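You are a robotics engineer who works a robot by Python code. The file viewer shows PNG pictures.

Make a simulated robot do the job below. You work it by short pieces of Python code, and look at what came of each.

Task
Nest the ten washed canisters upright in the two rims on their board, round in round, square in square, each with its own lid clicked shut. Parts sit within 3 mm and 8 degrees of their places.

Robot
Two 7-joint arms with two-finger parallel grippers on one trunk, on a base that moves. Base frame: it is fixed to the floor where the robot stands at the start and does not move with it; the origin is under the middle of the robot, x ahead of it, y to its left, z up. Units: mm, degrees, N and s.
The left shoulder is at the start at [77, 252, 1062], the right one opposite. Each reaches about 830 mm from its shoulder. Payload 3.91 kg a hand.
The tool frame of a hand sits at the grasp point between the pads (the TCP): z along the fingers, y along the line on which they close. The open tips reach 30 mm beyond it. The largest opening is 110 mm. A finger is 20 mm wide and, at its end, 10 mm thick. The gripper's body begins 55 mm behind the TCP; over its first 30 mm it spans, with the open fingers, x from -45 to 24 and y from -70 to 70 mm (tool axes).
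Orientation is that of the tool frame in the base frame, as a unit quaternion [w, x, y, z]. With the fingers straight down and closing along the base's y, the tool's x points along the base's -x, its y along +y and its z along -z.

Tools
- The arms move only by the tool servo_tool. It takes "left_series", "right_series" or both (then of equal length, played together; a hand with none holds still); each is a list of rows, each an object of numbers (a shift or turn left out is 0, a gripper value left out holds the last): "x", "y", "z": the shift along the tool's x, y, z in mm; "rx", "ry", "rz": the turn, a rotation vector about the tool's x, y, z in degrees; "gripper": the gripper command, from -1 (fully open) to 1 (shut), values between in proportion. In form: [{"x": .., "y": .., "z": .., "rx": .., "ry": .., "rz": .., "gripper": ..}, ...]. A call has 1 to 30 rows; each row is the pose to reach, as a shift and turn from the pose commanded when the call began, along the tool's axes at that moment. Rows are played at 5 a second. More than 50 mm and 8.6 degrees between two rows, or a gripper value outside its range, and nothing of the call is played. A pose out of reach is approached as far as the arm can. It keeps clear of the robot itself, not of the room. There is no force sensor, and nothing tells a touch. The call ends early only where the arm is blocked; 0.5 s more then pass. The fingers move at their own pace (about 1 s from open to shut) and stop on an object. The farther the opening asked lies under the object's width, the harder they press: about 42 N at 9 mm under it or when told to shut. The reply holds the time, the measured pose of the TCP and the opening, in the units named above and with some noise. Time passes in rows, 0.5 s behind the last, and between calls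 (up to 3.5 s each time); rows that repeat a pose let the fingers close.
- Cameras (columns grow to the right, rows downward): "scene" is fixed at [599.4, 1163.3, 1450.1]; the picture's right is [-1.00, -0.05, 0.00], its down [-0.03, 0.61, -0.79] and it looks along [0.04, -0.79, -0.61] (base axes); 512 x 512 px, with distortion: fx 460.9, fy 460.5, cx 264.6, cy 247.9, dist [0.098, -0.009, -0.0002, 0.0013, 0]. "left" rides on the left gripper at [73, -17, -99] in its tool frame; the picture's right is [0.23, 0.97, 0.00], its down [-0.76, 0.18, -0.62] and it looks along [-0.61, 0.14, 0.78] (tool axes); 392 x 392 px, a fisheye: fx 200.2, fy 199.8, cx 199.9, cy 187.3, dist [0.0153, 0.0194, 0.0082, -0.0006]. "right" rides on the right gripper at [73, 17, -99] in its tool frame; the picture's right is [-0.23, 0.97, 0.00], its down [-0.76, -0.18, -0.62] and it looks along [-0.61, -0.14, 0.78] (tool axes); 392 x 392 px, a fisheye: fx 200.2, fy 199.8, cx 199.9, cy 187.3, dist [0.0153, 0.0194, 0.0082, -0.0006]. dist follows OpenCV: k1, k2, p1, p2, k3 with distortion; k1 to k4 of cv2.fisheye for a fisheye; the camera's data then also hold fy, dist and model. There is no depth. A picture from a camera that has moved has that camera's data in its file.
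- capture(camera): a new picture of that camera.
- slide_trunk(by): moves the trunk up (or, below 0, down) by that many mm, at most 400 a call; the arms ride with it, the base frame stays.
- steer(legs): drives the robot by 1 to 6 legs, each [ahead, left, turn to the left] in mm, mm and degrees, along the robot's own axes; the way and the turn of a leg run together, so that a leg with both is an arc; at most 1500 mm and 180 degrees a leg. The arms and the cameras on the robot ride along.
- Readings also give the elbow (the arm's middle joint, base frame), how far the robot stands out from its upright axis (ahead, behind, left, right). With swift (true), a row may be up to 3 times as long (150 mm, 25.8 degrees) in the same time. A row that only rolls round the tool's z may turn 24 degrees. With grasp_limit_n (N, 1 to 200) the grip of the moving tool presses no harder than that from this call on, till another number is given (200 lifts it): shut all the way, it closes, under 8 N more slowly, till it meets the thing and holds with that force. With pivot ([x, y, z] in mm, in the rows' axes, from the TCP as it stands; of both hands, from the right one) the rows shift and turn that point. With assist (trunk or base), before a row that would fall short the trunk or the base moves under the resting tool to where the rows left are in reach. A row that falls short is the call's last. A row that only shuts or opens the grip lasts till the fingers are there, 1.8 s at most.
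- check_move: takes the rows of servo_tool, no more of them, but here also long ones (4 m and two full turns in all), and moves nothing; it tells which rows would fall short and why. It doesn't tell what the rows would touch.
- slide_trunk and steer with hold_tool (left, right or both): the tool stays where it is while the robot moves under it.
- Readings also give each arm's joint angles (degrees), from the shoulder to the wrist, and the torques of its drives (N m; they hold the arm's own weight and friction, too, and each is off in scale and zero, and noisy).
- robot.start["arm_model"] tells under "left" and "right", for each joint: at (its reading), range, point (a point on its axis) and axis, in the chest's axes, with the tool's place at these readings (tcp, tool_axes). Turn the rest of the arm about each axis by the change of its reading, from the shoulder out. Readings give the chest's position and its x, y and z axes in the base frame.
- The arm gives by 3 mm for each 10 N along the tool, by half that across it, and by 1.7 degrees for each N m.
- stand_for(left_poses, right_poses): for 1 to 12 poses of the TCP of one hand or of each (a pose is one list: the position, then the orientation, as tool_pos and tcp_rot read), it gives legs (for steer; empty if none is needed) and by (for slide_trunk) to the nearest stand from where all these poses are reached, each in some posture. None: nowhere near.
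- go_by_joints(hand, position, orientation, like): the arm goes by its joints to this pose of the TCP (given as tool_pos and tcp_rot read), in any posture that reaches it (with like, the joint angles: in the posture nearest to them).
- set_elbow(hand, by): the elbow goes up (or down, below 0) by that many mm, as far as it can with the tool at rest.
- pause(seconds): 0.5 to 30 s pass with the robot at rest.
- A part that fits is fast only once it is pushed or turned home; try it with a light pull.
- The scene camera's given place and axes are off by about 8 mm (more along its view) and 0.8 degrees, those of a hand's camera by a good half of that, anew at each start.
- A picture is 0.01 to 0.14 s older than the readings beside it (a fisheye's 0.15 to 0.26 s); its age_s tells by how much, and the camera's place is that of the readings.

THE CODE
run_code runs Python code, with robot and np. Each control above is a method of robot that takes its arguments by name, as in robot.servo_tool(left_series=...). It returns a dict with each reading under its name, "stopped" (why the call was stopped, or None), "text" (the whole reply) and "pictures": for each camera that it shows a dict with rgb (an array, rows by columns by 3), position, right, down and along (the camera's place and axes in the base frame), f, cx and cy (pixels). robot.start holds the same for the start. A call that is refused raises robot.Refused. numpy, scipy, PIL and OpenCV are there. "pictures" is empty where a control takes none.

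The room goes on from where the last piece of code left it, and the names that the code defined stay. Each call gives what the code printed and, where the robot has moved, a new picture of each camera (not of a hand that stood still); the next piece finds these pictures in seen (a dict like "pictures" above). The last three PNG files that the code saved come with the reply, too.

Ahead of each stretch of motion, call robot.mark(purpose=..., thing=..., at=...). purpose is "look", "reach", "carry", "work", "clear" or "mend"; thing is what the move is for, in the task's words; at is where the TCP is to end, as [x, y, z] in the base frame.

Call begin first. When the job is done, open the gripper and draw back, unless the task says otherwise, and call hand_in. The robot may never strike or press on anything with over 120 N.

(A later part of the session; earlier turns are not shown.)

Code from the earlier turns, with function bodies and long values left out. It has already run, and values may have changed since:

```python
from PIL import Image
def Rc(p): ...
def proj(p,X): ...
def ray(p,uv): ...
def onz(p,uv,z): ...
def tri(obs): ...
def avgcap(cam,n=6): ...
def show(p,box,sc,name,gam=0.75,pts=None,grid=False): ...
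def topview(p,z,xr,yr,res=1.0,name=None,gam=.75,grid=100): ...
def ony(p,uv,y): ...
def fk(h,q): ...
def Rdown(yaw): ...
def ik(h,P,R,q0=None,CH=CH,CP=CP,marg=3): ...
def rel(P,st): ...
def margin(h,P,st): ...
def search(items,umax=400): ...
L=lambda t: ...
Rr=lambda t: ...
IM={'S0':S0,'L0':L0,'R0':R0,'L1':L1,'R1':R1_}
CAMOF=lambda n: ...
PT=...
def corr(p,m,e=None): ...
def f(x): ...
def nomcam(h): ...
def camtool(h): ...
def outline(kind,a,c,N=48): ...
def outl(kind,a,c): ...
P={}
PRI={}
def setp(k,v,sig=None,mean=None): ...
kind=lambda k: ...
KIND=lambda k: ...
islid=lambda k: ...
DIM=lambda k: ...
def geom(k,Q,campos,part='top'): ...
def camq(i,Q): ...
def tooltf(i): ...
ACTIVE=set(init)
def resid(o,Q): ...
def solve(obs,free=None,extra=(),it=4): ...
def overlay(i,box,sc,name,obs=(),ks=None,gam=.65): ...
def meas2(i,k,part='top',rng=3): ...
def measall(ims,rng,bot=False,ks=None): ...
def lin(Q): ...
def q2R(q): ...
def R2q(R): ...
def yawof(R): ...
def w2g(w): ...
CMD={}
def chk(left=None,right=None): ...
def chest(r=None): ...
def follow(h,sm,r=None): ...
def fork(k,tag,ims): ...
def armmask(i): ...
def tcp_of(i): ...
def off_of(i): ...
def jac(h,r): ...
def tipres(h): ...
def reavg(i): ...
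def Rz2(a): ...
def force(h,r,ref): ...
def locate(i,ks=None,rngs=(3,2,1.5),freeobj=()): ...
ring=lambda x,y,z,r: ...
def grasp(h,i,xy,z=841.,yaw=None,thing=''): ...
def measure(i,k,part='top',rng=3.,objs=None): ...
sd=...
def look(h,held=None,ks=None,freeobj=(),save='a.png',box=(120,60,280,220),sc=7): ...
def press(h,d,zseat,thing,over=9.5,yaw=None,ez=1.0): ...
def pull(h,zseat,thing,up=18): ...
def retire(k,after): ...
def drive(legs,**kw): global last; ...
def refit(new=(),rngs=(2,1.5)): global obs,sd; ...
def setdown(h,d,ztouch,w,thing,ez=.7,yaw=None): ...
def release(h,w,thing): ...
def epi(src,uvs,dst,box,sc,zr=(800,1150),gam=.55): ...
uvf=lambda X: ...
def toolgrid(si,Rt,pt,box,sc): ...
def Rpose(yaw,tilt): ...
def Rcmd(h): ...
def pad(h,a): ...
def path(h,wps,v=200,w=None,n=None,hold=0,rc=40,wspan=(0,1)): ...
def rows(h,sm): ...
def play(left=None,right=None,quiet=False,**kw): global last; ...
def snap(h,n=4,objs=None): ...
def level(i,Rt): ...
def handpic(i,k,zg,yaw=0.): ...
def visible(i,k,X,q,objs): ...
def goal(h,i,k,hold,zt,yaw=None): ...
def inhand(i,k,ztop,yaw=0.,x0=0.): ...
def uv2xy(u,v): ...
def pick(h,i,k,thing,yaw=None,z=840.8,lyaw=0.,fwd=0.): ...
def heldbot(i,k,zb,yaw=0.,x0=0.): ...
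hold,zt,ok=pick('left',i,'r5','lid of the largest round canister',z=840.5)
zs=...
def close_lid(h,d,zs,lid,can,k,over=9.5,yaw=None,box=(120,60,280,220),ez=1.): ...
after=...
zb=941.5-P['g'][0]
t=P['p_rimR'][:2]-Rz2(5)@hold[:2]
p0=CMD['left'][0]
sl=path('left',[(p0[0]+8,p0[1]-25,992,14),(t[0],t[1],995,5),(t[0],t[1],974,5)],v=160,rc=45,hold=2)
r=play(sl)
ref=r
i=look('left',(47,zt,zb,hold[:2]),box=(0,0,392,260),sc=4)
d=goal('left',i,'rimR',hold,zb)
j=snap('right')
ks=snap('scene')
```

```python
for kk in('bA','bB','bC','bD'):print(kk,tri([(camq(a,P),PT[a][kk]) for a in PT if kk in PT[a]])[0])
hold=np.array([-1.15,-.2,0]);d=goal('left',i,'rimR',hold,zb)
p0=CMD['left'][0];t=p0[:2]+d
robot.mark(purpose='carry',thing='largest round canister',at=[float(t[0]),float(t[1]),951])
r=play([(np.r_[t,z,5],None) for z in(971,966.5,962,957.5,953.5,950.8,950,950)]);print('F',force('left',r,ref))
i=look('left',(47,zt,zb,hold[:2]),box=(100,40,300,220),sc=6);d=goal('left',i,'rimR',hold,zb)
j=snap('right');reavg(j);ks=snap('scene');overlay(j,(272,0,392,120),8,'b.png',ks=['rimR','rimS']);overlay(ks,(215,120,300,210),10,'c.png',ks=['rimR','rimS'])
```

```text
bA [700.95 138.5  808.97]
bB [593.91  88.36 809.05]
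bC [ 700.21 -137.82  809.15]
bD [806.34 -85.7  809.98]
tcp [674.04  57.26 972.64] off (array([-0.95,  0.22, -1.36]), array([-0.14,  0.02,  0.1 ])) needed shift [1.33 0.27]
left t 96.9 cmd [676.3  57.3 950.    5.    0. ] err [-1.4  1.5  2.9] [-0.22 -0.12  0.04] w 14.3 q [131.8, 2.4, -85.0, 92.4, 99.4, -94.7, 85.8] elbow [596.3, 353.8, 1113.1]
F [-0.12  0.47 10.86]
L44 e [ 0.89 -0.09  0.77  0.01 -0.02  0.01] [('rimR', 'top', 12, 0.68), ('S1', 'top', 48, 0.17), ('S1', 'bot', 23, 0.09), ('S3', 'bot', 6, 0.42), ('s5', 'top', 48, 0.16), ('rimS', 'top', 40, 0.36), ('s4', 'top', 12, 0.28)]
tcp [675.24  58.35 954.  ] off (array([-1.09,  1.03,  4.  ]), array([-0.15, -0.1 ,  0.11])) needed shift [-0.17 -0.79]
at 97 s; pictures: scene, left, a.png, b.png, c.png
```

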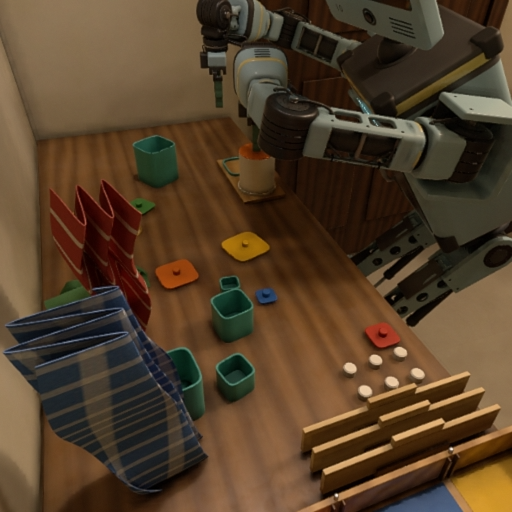

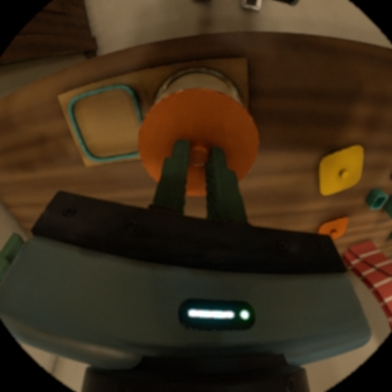

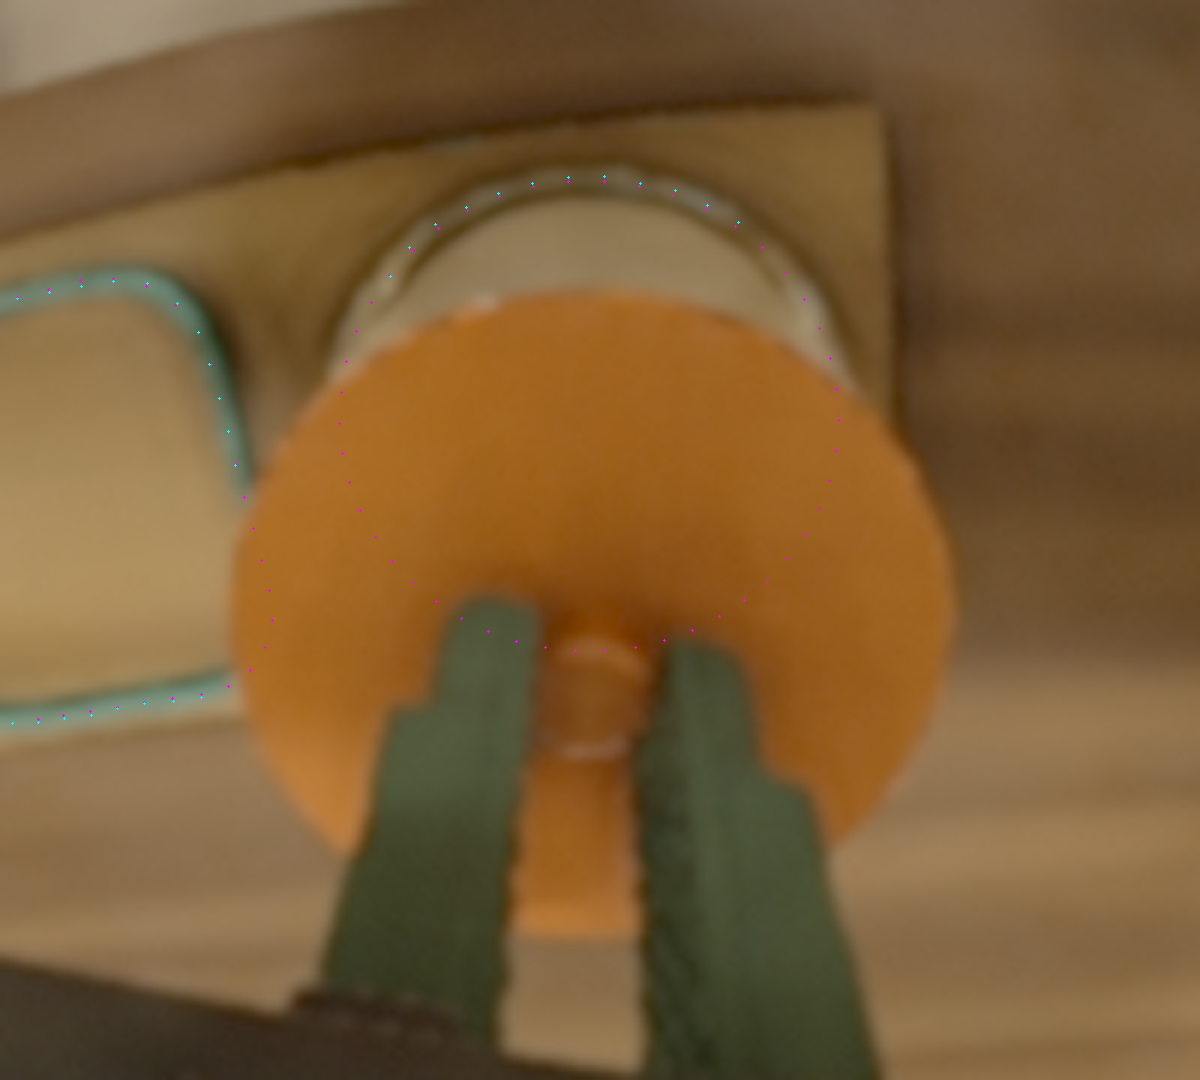

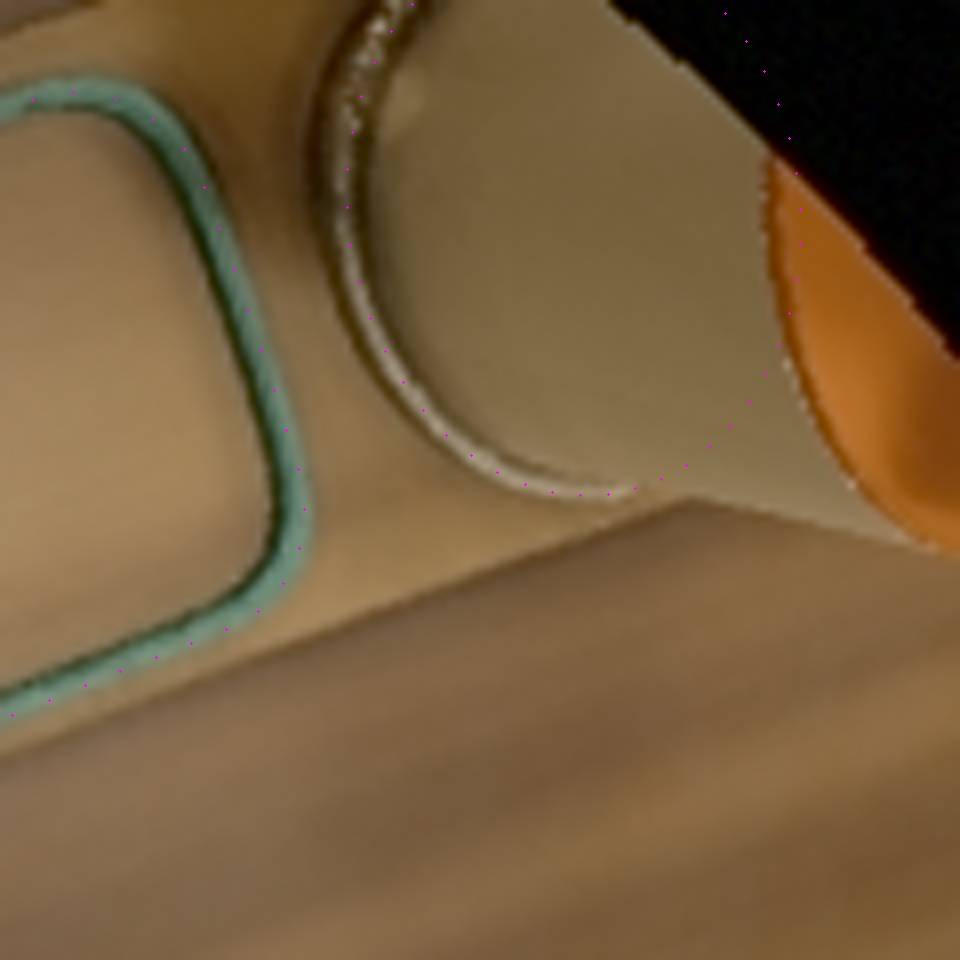

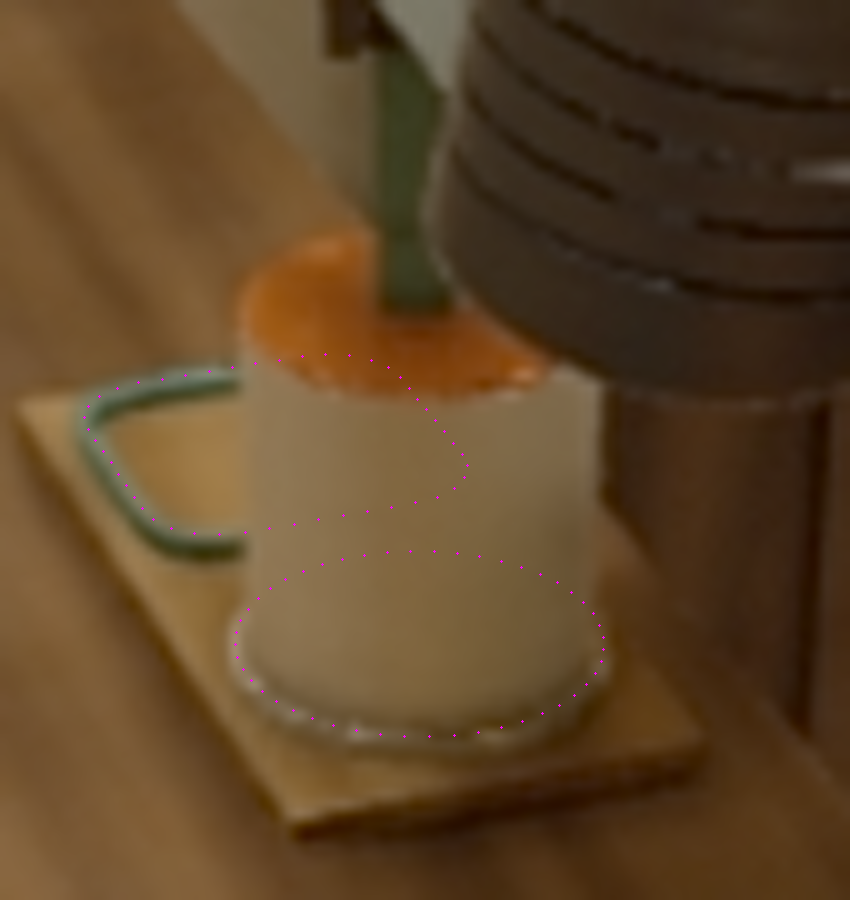

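```python
release('left',26,'largest round canister')
p0=CMD['left'][0];x,y,yw=P['p_s1'][:3];print(P['p_s1'],P['p_S1'],P['p_S2'])
robot.mark(purpose='reach',thing='lid of the smallest square canister',at=[float(x),float(y),841])
sl=path('left',[(p0[0],p0[1],985,5),(p0[0]-15,p0[1]+110,985,9),(x,y,930,yw),(x,y,875,yw)],v=220,hold=2,rc=40,w=30,wspan=(.3,.7))
r=play(sl);ref=r
setp('p_R5fin',[*P['p_rimR'][:2],0,12],[5,5,.01,2]);setp('p_r5fin',[*P['p_rimR'][:2],0,12+103+2.5-8],[5,5,.01,3]);ACTIVE|={'R5fin'}
ACTIVE.discard('R5fin');ACTIVE.discard('rimR')
i=look('left',freeobj=['s1'],box=(0,0,392,260),sc=4);print(P['p_s1'],off_of(i))
ks=snap('scene');overlay(ks,(215,120,300,210),10,'c.png',ks=['rimR','rimS','r5fin'])
```

```text
left t 97.5 cmd [676.3  57.3 950.    5.    0. ] err [-1.3  2.4 -0.3] [-0.1  -0.23 -0.07] w 26.6 q [131.5, 2.5, -85.3, 92.8, 99.0, -94.5, 85.9] elbow [595.7, 356.8, 1114.0]
[621.67 483.52  21.8   -0.  ] [696.87 468.33  17.4   -0.  ] [658.68 693.95  41.46  -0.  ]
left t 100.8 cmd [621.7 483.5 875.   21.8   0. ] err [ 0.5  1.3 -2.1] [ 0.    0.   -0.01] w 30.2 q [119.5, 70.4, -86.2, 115.7, 89.6, -91.5, 56.9] elbow [355.2, 636.8, 1054.8]
L45 e [ 0.15  0.25 -0.06 -0.02  0.    0.03] [('s1', 'top', 41, 0.21), ('s5', 'top', 36, 0.3)]
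[621.56 482.93  21.15   0.  ] (array([ 0.3 ,  1.05, -2.18]), array([0.11, 0.05, 0.04]))
at 101 s; pictures: scene, left, a.png, c.png
```

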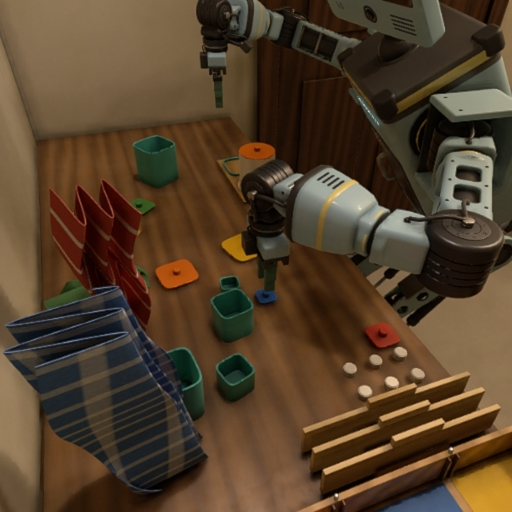

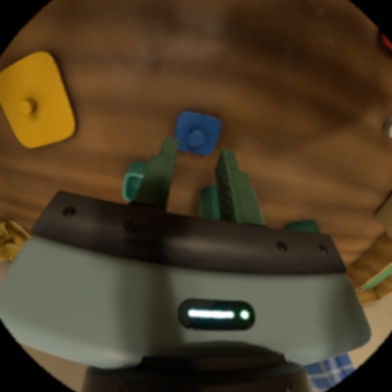

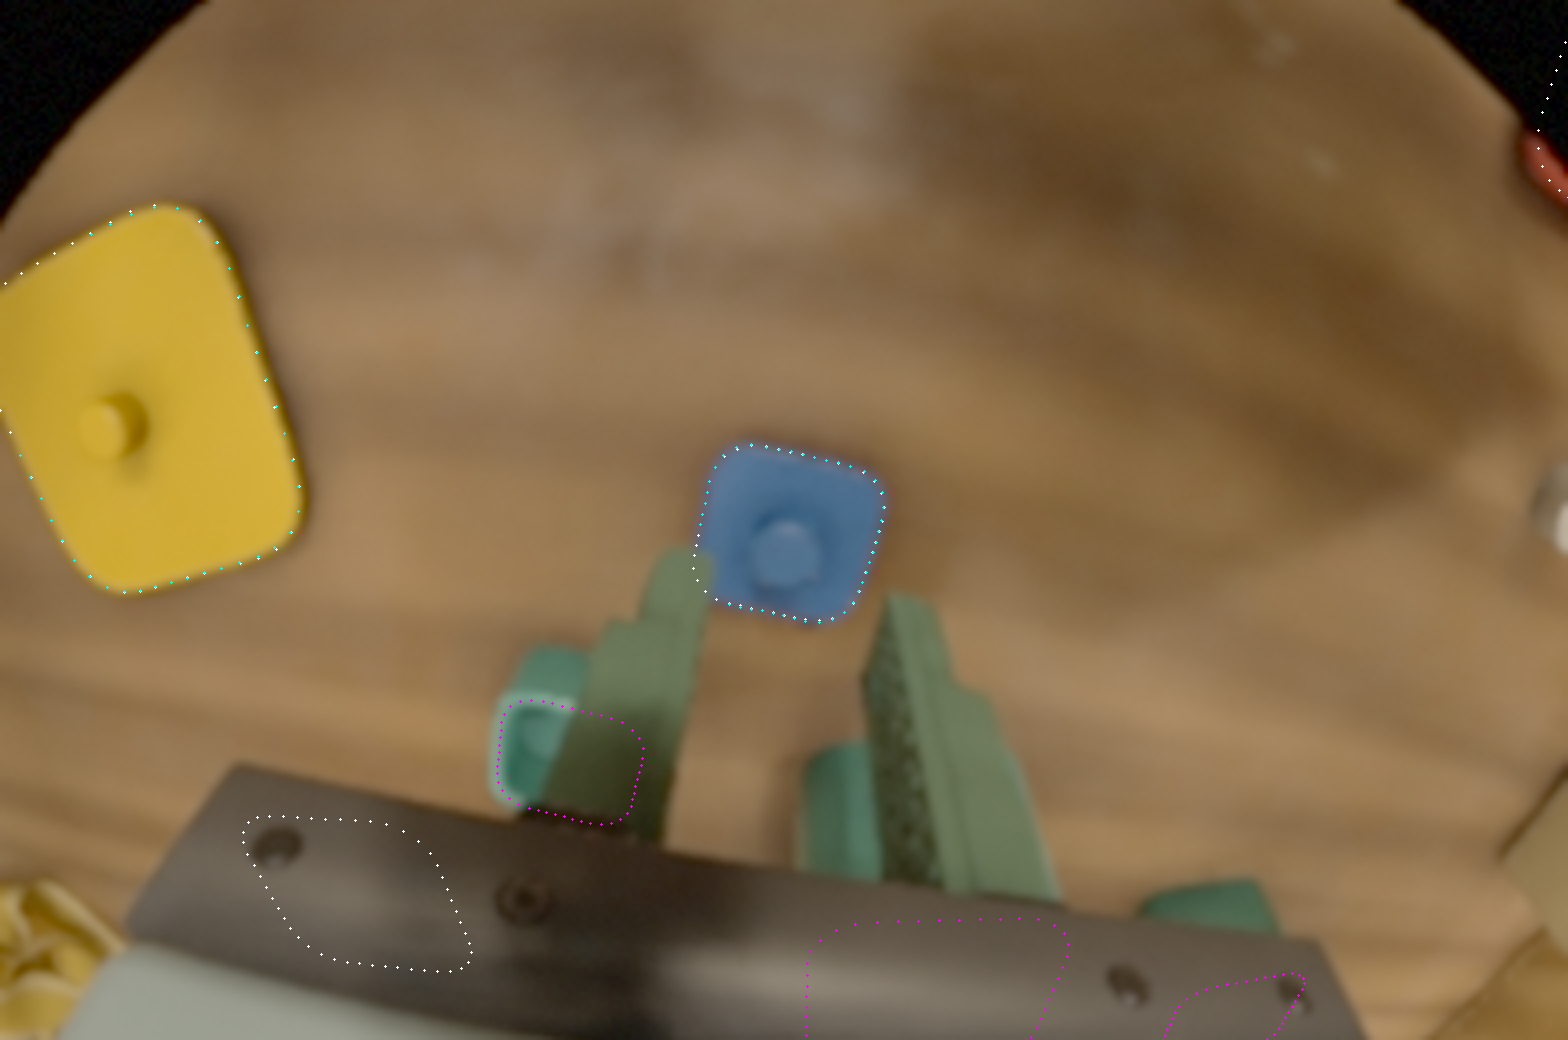

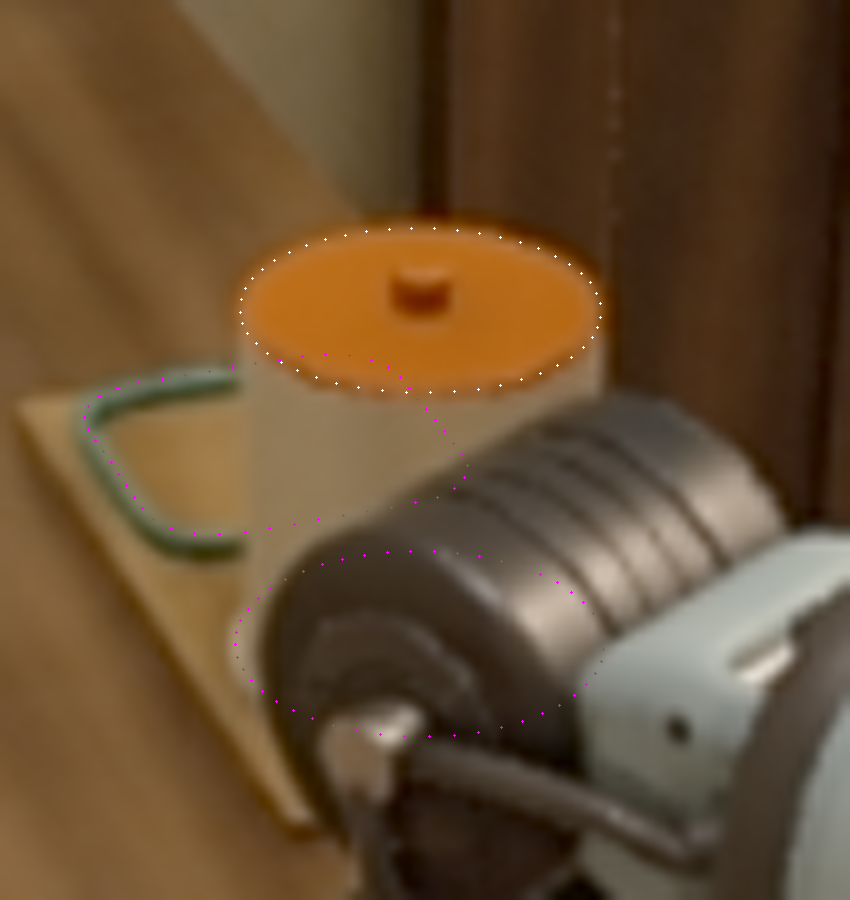

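```python
for a in('L35','L36','L38','L40','L43','L45'):PRI['e_'+a][1][:3]=.8
refit(['L35','L36','L38','L40','L43','L45'],rngs=(2,1.5))
for k_ in('s1','S1','S2','s2','S3','S4','s3','s4','S5','s5','rimS'):print(k_,P['p_'+k_][:3],sd['p_'+k_][:3],P[DIM(k_)])
hold,zt,ok=pick('left',i,'s1','lid of the smallest square canister',z=840.6)
if ok:
    p0=CMD['left'][0];yw=P['p_S1'][2]-hold[2];t=P['p_S1'][:2]-Rz2(yw)@hold[:2]-[0,.6]
    zs=P['g'][0]+23+2.3+zt
    robot.mark(purpose='carry',thing='lid of the smallest square canister',at=[float(t[0]),float(t[1]),float(zs)])
    sl=path('left',[(p0[0],p0[1],890,CMD['left'][1]),(t[0],t[1],892,yw),(t[0],t[1],zs+13,yw)],v=150,hold=2,rc=25)
    r=play(sl);ref=r
    i=look('left',(23,zt,zt+8,hold[:2]),box=(0,0,392,260),sc=4);d=goal('left',i,'S1',hold,zt+5);inhand(i,'s1',zt)
```

```text
refit 28 0.233 [ 1.13  3.86  0.7  -0.33 -0.41  0.16] [-0.93  0.36 -2.99  0.08  0.14 -0.16] [799.37 807.11   0.77   2.28]
s1 [621.55 483.49  21.26] [0.52 0.35 0.56] [19.52 10.19  0.  ]
S1 [696.92 468.29  17.41] [0.54 0.35 0.69] [18.    9.86 23.04]
S2 [658.82 693.78  41.45] [0.59 0.46 0.35] [24.47 12.   42.93]
s2 [402.67 569.27  25.58] [0.52 0.44 0.53] [25.88 12.99  0.  ]
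S3 [679.27 566.62  34.94] [0.56 0.39 0.34] [30.96 15.01 63.02]
S4 [748.34 736.5   31.05] [0.68 0.56 0.67] [37.42 17.48 83.01]
s3 [966.14 179.7   61.  ] [0.76 0.55 1.31] [32.23 15.67  0.  ]
s4 [814.97 430.38  33.95] [0.58 0.36 0.26] [38.94 18.78 -0.  ]
S5 [956.3   17.73  53.09] [0.74 0.53 0.78] [ 43.9   20.41 103.  ]
s5 [679.72 322.06  41.92] [0.51 0.3  0.17] [45.54 21.77  0.  ]
rimS [725.64 -53.63  24.99] [0.57 0.38 0.25] [48.91 23.11 19.09]
left t 102.2 cmd [621.5 482.1 842.4  21.8   0. ] err [ 0.4  1.1 -1.6] [ 0.    0.   -0.01] w 14.4 q [115.8, 70.3, -87.5, 115.7, 86.3, -87.7, 57.1] elbow [353.7, 636.9, 1044.2]
F [ 1.71 -0.84 -0.46]
lid top below TCP 33.648741753379454
in hand L46 [ 0.06 -0.13 -0.56] [0.16 0.24 1.21] size [19.52 10.06] 21 0.18
left t 104.2 cmd [696.8 467.8 871.3  18.    0. ] err [-1.7  1.7 -3.1] [0.   0.   0.22] w 14.4 q [119.8, 58.0, -86.6, 101.0, 89.0, -91.5, 51.0] elbow [424.3, 611.2, 1050.8]
L47 e [ 0.97 -0.    0.2  -0.03  0.02  0.07] [('S2', 'top', 30, 0.15), ('S2', 'bot', 8, 0.13), ('S1', 'bot', 8, 0.16), ('S3', 'top', 28, 0.21), ('S3', 'bot', 21, 0.17), ('s5', 'top', 28, 0.23), ('s4', 'top', 11, 0.35)]
tcp [695.47 469.56 869.27] off (array([-1.35,  1.76, -2.05]), array([-0.05,  0.09,  0.25])) needed shift [ 1.41 -1.13]
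in hand L47 [-0.34 -0.41  2.38] [0.17 0.26 1.35] size [19.84 10.47] 22 0.62
at 104 s; pictures: scene, left, b.png, a.png
```

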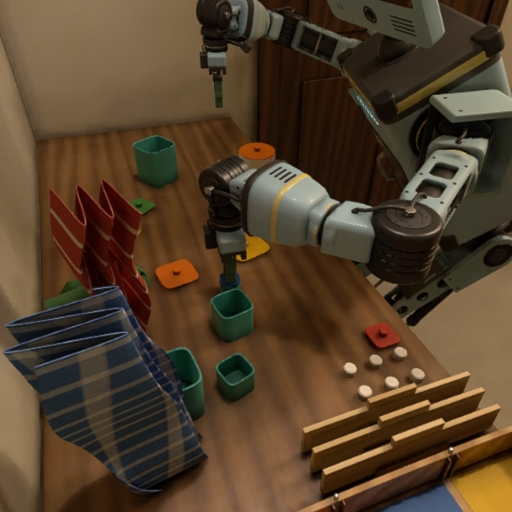

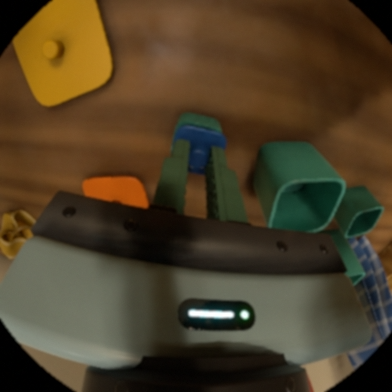

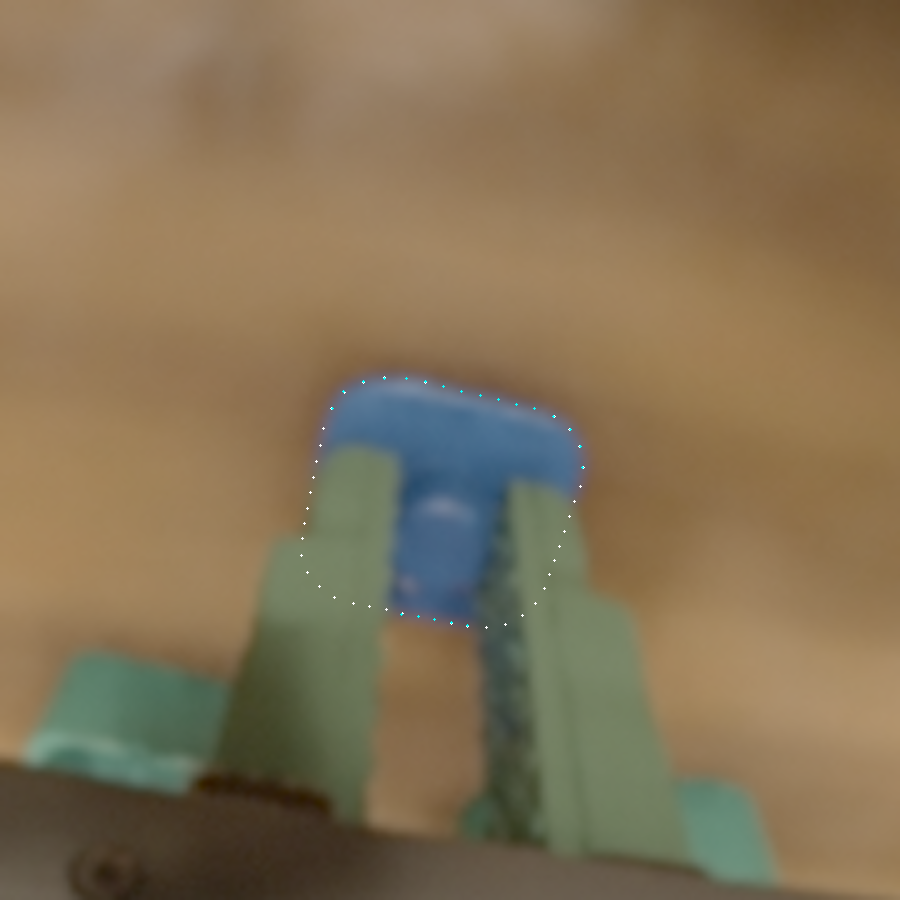

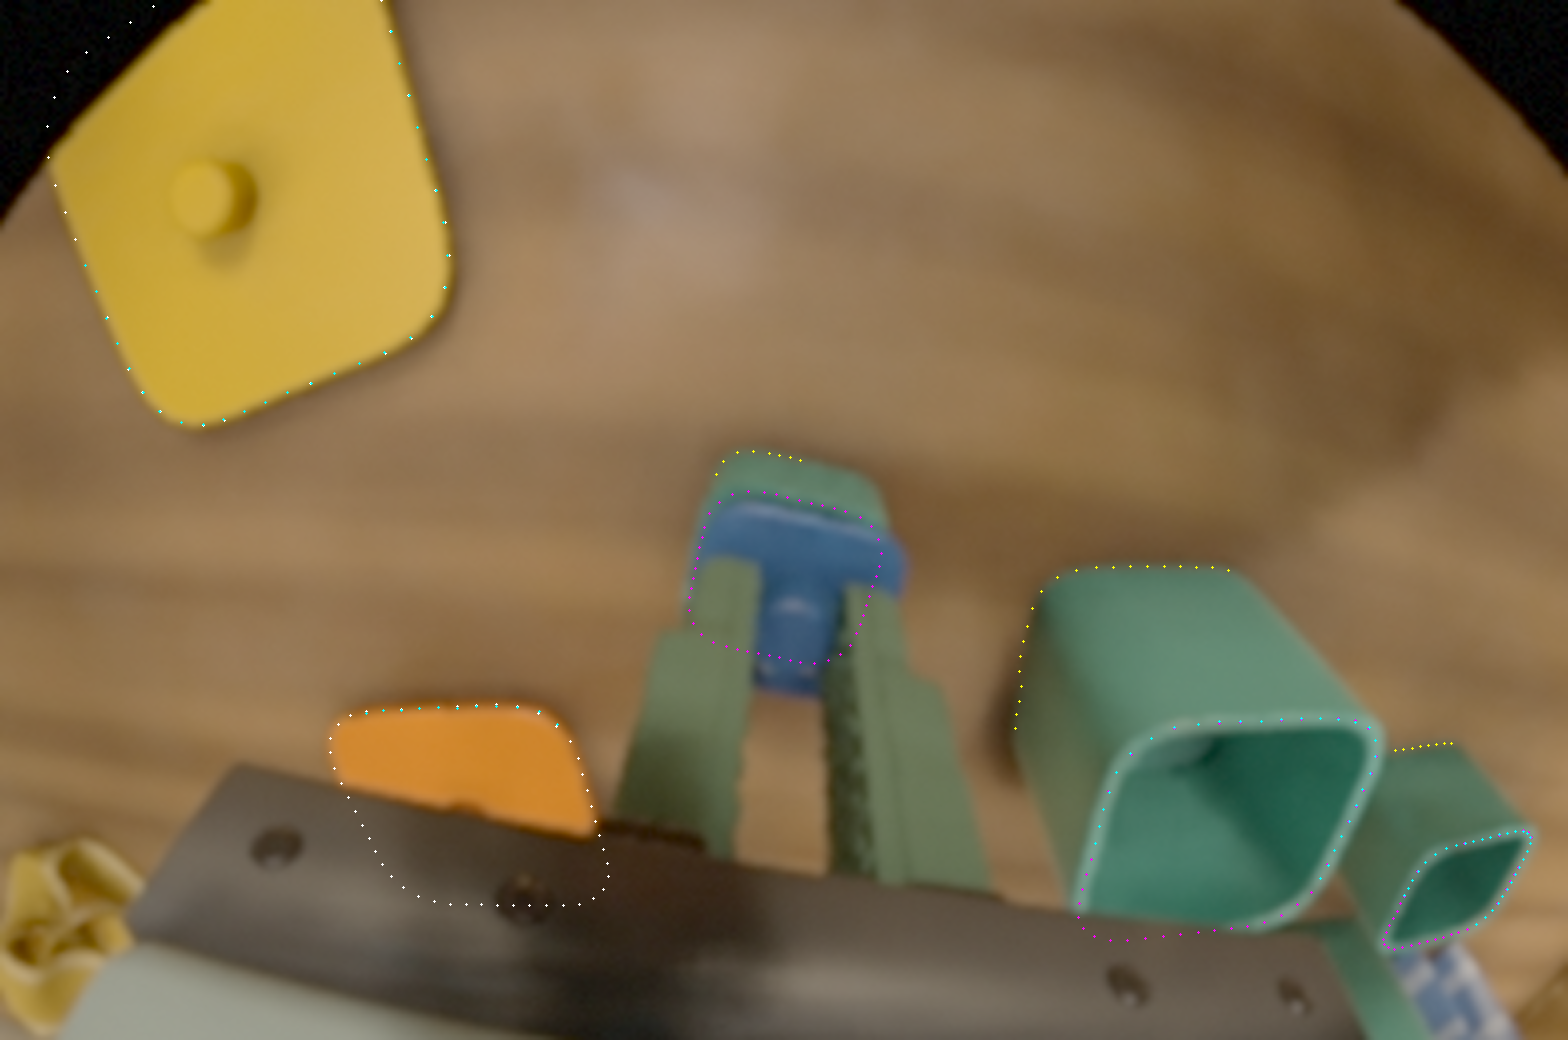

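```python
after=close_lid('left',d*.9,zs,'lid of the smallest square canister','smallest square canister','S1',box=(120,70,280,230),ez=-4.,over=8.5,yaw=17.8)
```

```text
left t 105.7 cmd [698.1 466.8 849.8  17.8   0. ] err [-1.6  0.9  8.4] [ 0.17 -0.32  0.03] w 14.4 q [118.4, 57.7, -86.6, 100.9, 87.6, -90.2, 50.8] elbow [422.4, 611.7, 1045.7]
F [ 1.56  1.45 20.21] z 858.2 expected 858.3149153348128
left t 107.0 cmd [698.1 466.8 876.3  17.8   0. ] err [-0.6  1.  -0.7] [-0.13  0.1  -0.08] w 14.4 q [119.7, 57.7, -85.4, 100.8, 89.1, -92.6, 50.6] elbow [424.8, 611.4, 1052.0]
F [ 1.37 -0.79 -1.91]
at 107 s; pictures: scene, left, a.png, b.png
```

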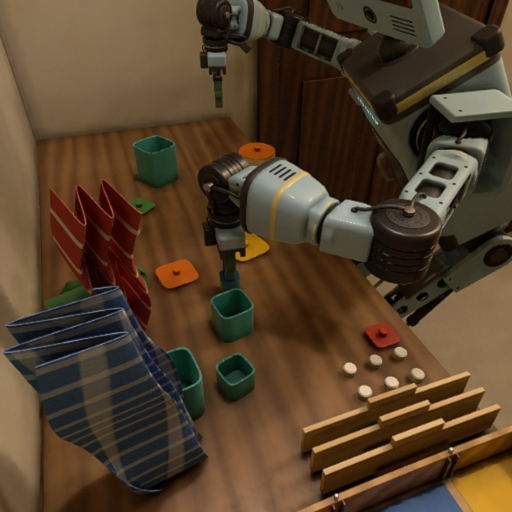

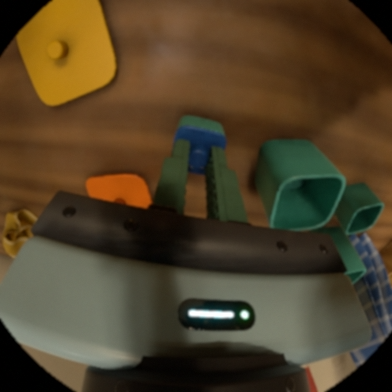

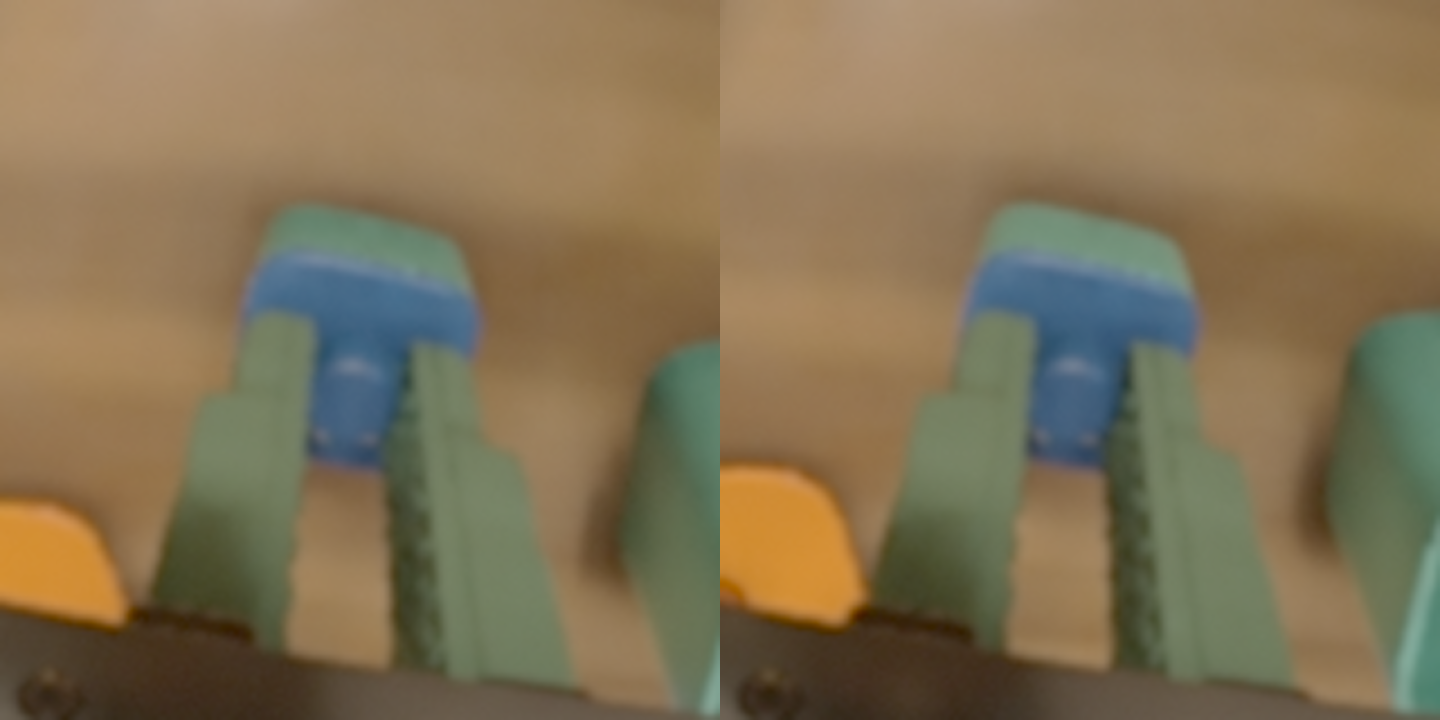

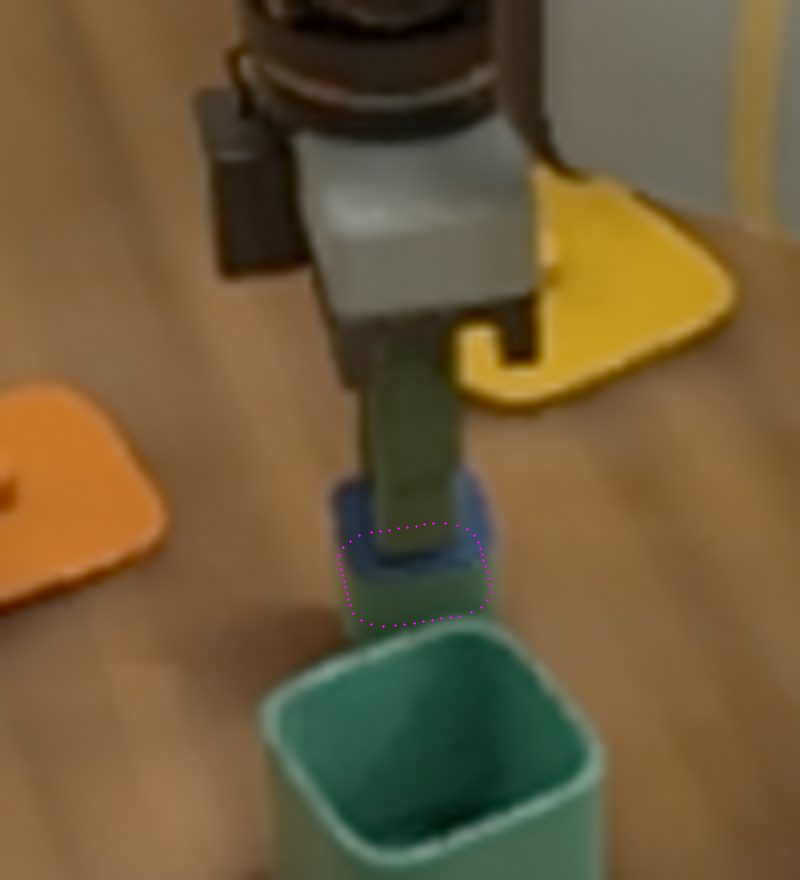

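```python
retire('S1',after);zb=858.3-P['g'][0]
hb=heldbot(after[1],'S1',zb,0,0);h2,_=inhand(after[1],'s1',zt,0,0)
yw=P['p_S2'][2]-hold[2];t=P['p_S2'][:2]-Rz2(yw)@hold[:2]-[-.5,1]
robot.mark(purpose='carry',thing='smallest square canister',at=[float(t[0]),float(t[1]),862])
p0=CMD['left'][0]
sl=path('left',[(p0[0],p0[1],948,19),(t[0],t[1],950,yw),(t[0],t[1],917,yw)],v=180,rc=35,hold=2)
r=play(sl);ref=r
i=look('left',(22,zt,zb,hold[:2]),box=(0,0,392,260),sc=4);d=goal('left',i,'S2',hold,zb)
```

```text
held bottom [-0.21 -0.45 -0.57] [0.32 0.7  3.24] 14
in hand L49 [ 0.11 -0.42 -2.46] [0.2  0.25 1.37] size [19.24  9.28] 17 0.41
left t 109.9 cmd [659.2 692.8 917.   42.    0. ] err [-0.3  0.9 -2.4] [ 0.17  0.19 -0.06] w 14.4 q [126.7, 69.5, -86.8, 74.3, 89.4, -97.4, 36.7] elbow [357.1, 633.1, 1067.7]
L50 e [0.8  0.11 0.53 0.03 0.02 0.  ] [('S2', 'top', 20, 0.29), ('S2', 'bot', 14, 0.11), ('S3', 'top', 32, 0.21), ('S3', 'bot', 13, 0.13)]
tcp [659.23 693.31 915.91] off (array([ 0.04,  0.48, -1.09]), array([ 0.16,  0.23, -0.05])) needed shift [-0.31  0.36]
at 110 s; pictures: scene, left, a.png
```

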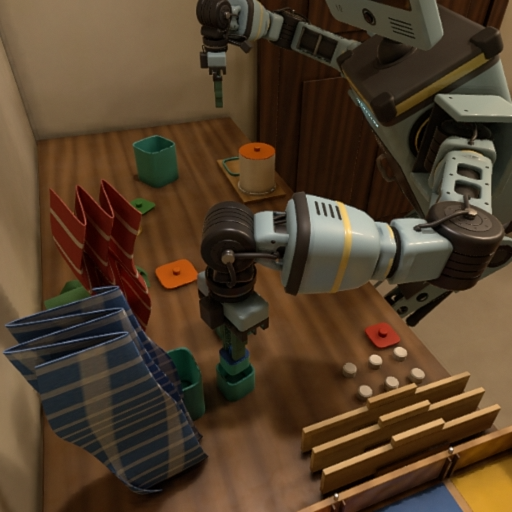

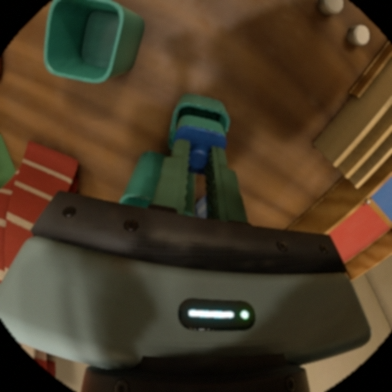

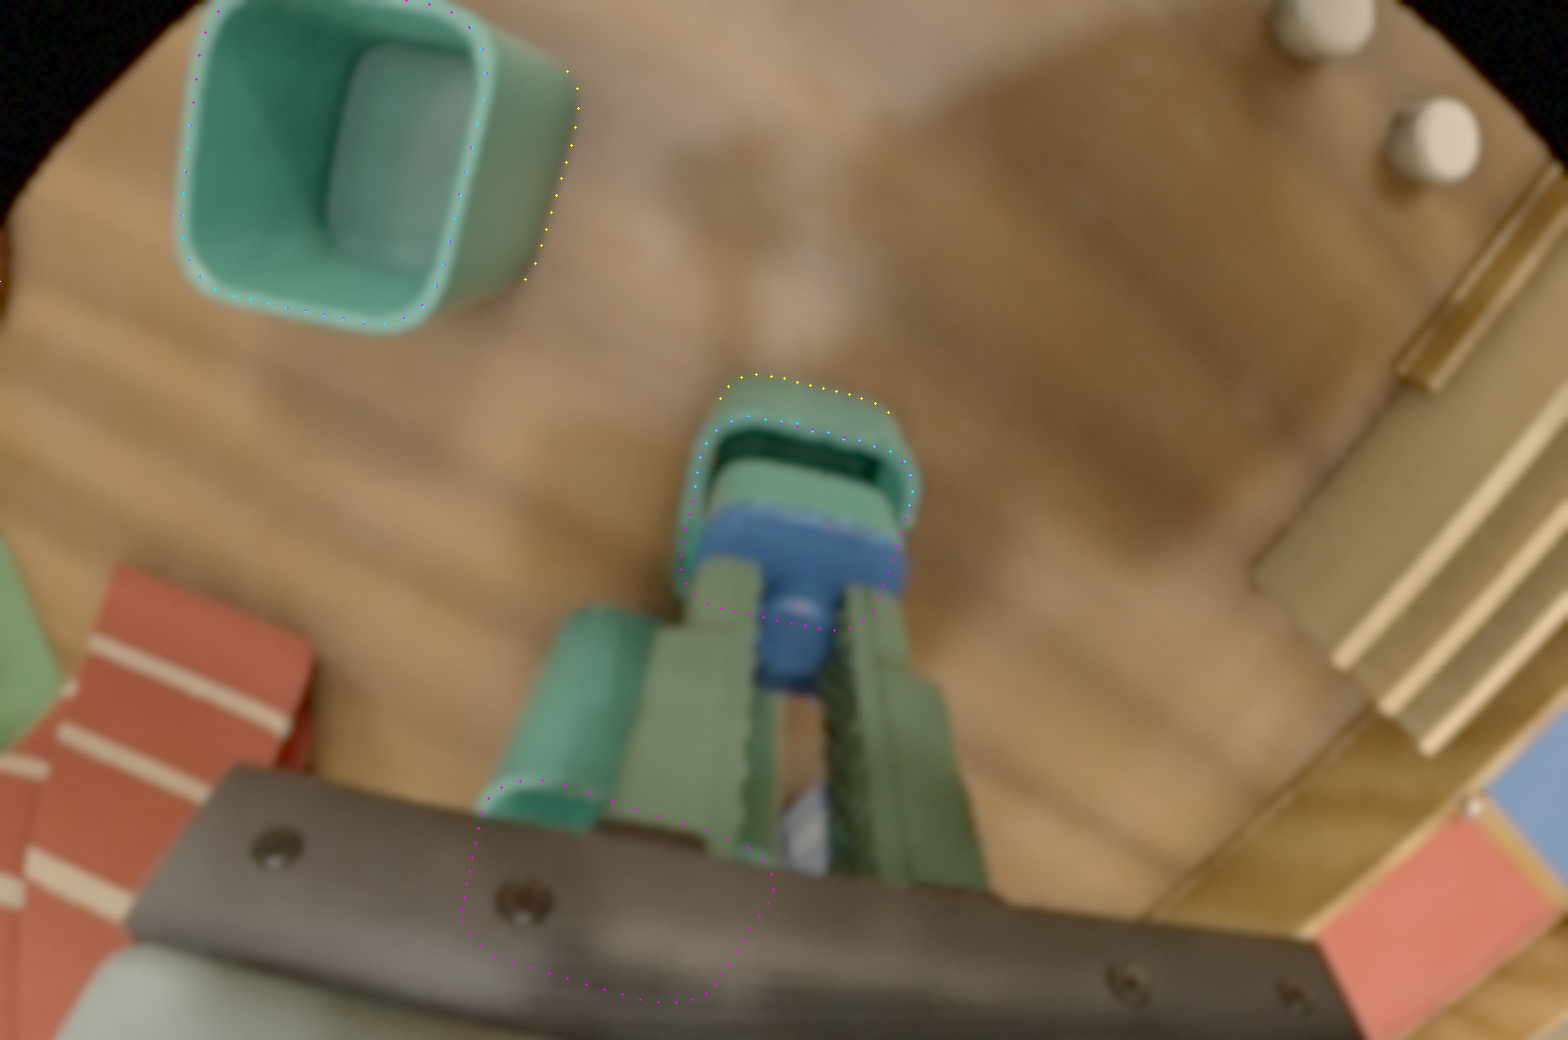

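```python
p0=CMD['left'][0];t=p0[:2]+d
sl=path('left',[(t[0],t[1],868.5,yw)],v=90,hold=2)
r=play(sl);print('F',force('left',r,ref));ref=r
i=look('left',(22,zt,zb,hold[:2]),save='b.png');d=goal('left',i,'S2',hold,45)
if np.linalg.norm(d)<2.5 and r['left_tool_pos'][2]<871:
    z,F=setdown('left',d,861.8,20,'smallest square canister',ez=off_of(i)[0][2]-.5)
    i=look('left',(22,zt,zb,hold[:2]));d=goal('left',i,'S2',hold,45)
```

```text
left t 111.4 cmd [658.9 693.2 868.5  42.    0. ] err [-0.5 -0.3 -2.5] [ 0.17  0.19 -0.06] w 14.4 q [120.9, 70.4, -87.3, 75.7, 89.1, -91.1, 37.2] elbow [355.5, 636.6, 1052.8]
F [ 2.89 -0.38 -2.54]
L51 e [-0.12 -0.49  0.57  0.01  0.05 -0.06] [('S2', 'top', 20, 0.43), ('S2', 'bot', 14, 0.16), ('S3', 'top', 23, 0.3), ('S3', 'bot', 13, 0.16)]
tcp [657.9  692.33 866.88] off (array([-0.98, -0.86, -1.62]), array([ 0.25,  0.25, -0.04])) needed shift [0.99 1.31]
left t 112.3 cmd [659.9 694.5 862.4  42.    0. ] err [-2.  -0.5  1. ] [ 0.32  0.12 -0.06] w 14.4 q [120.3, 70.1, -87.3, 74.9, 89.0, -90.5, 36.7] elbow [356.7, 635.7, 1051.8]
F [-1.21  0.36  5.26] z 863.4 expected 861.8
L52 e [ 0.55 -0.41 -0.26  0.01  0.04  0.  ] [('S2', 'top', 20, 0.39), ('S2', 'bot', 13, 0.16), ('S3', 'top', 22, 0.26), ('S3', 'bot', 13, 0.18)]
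tcp [658.75 694.05 863.18] off (array([-1.12, -0.45,  0.76]), array([ 0.23,  0.11, -0.04])) needed shift [ 0.03 -0.39]
at 112 s; pictures: scene, left, b.png, a.png
```

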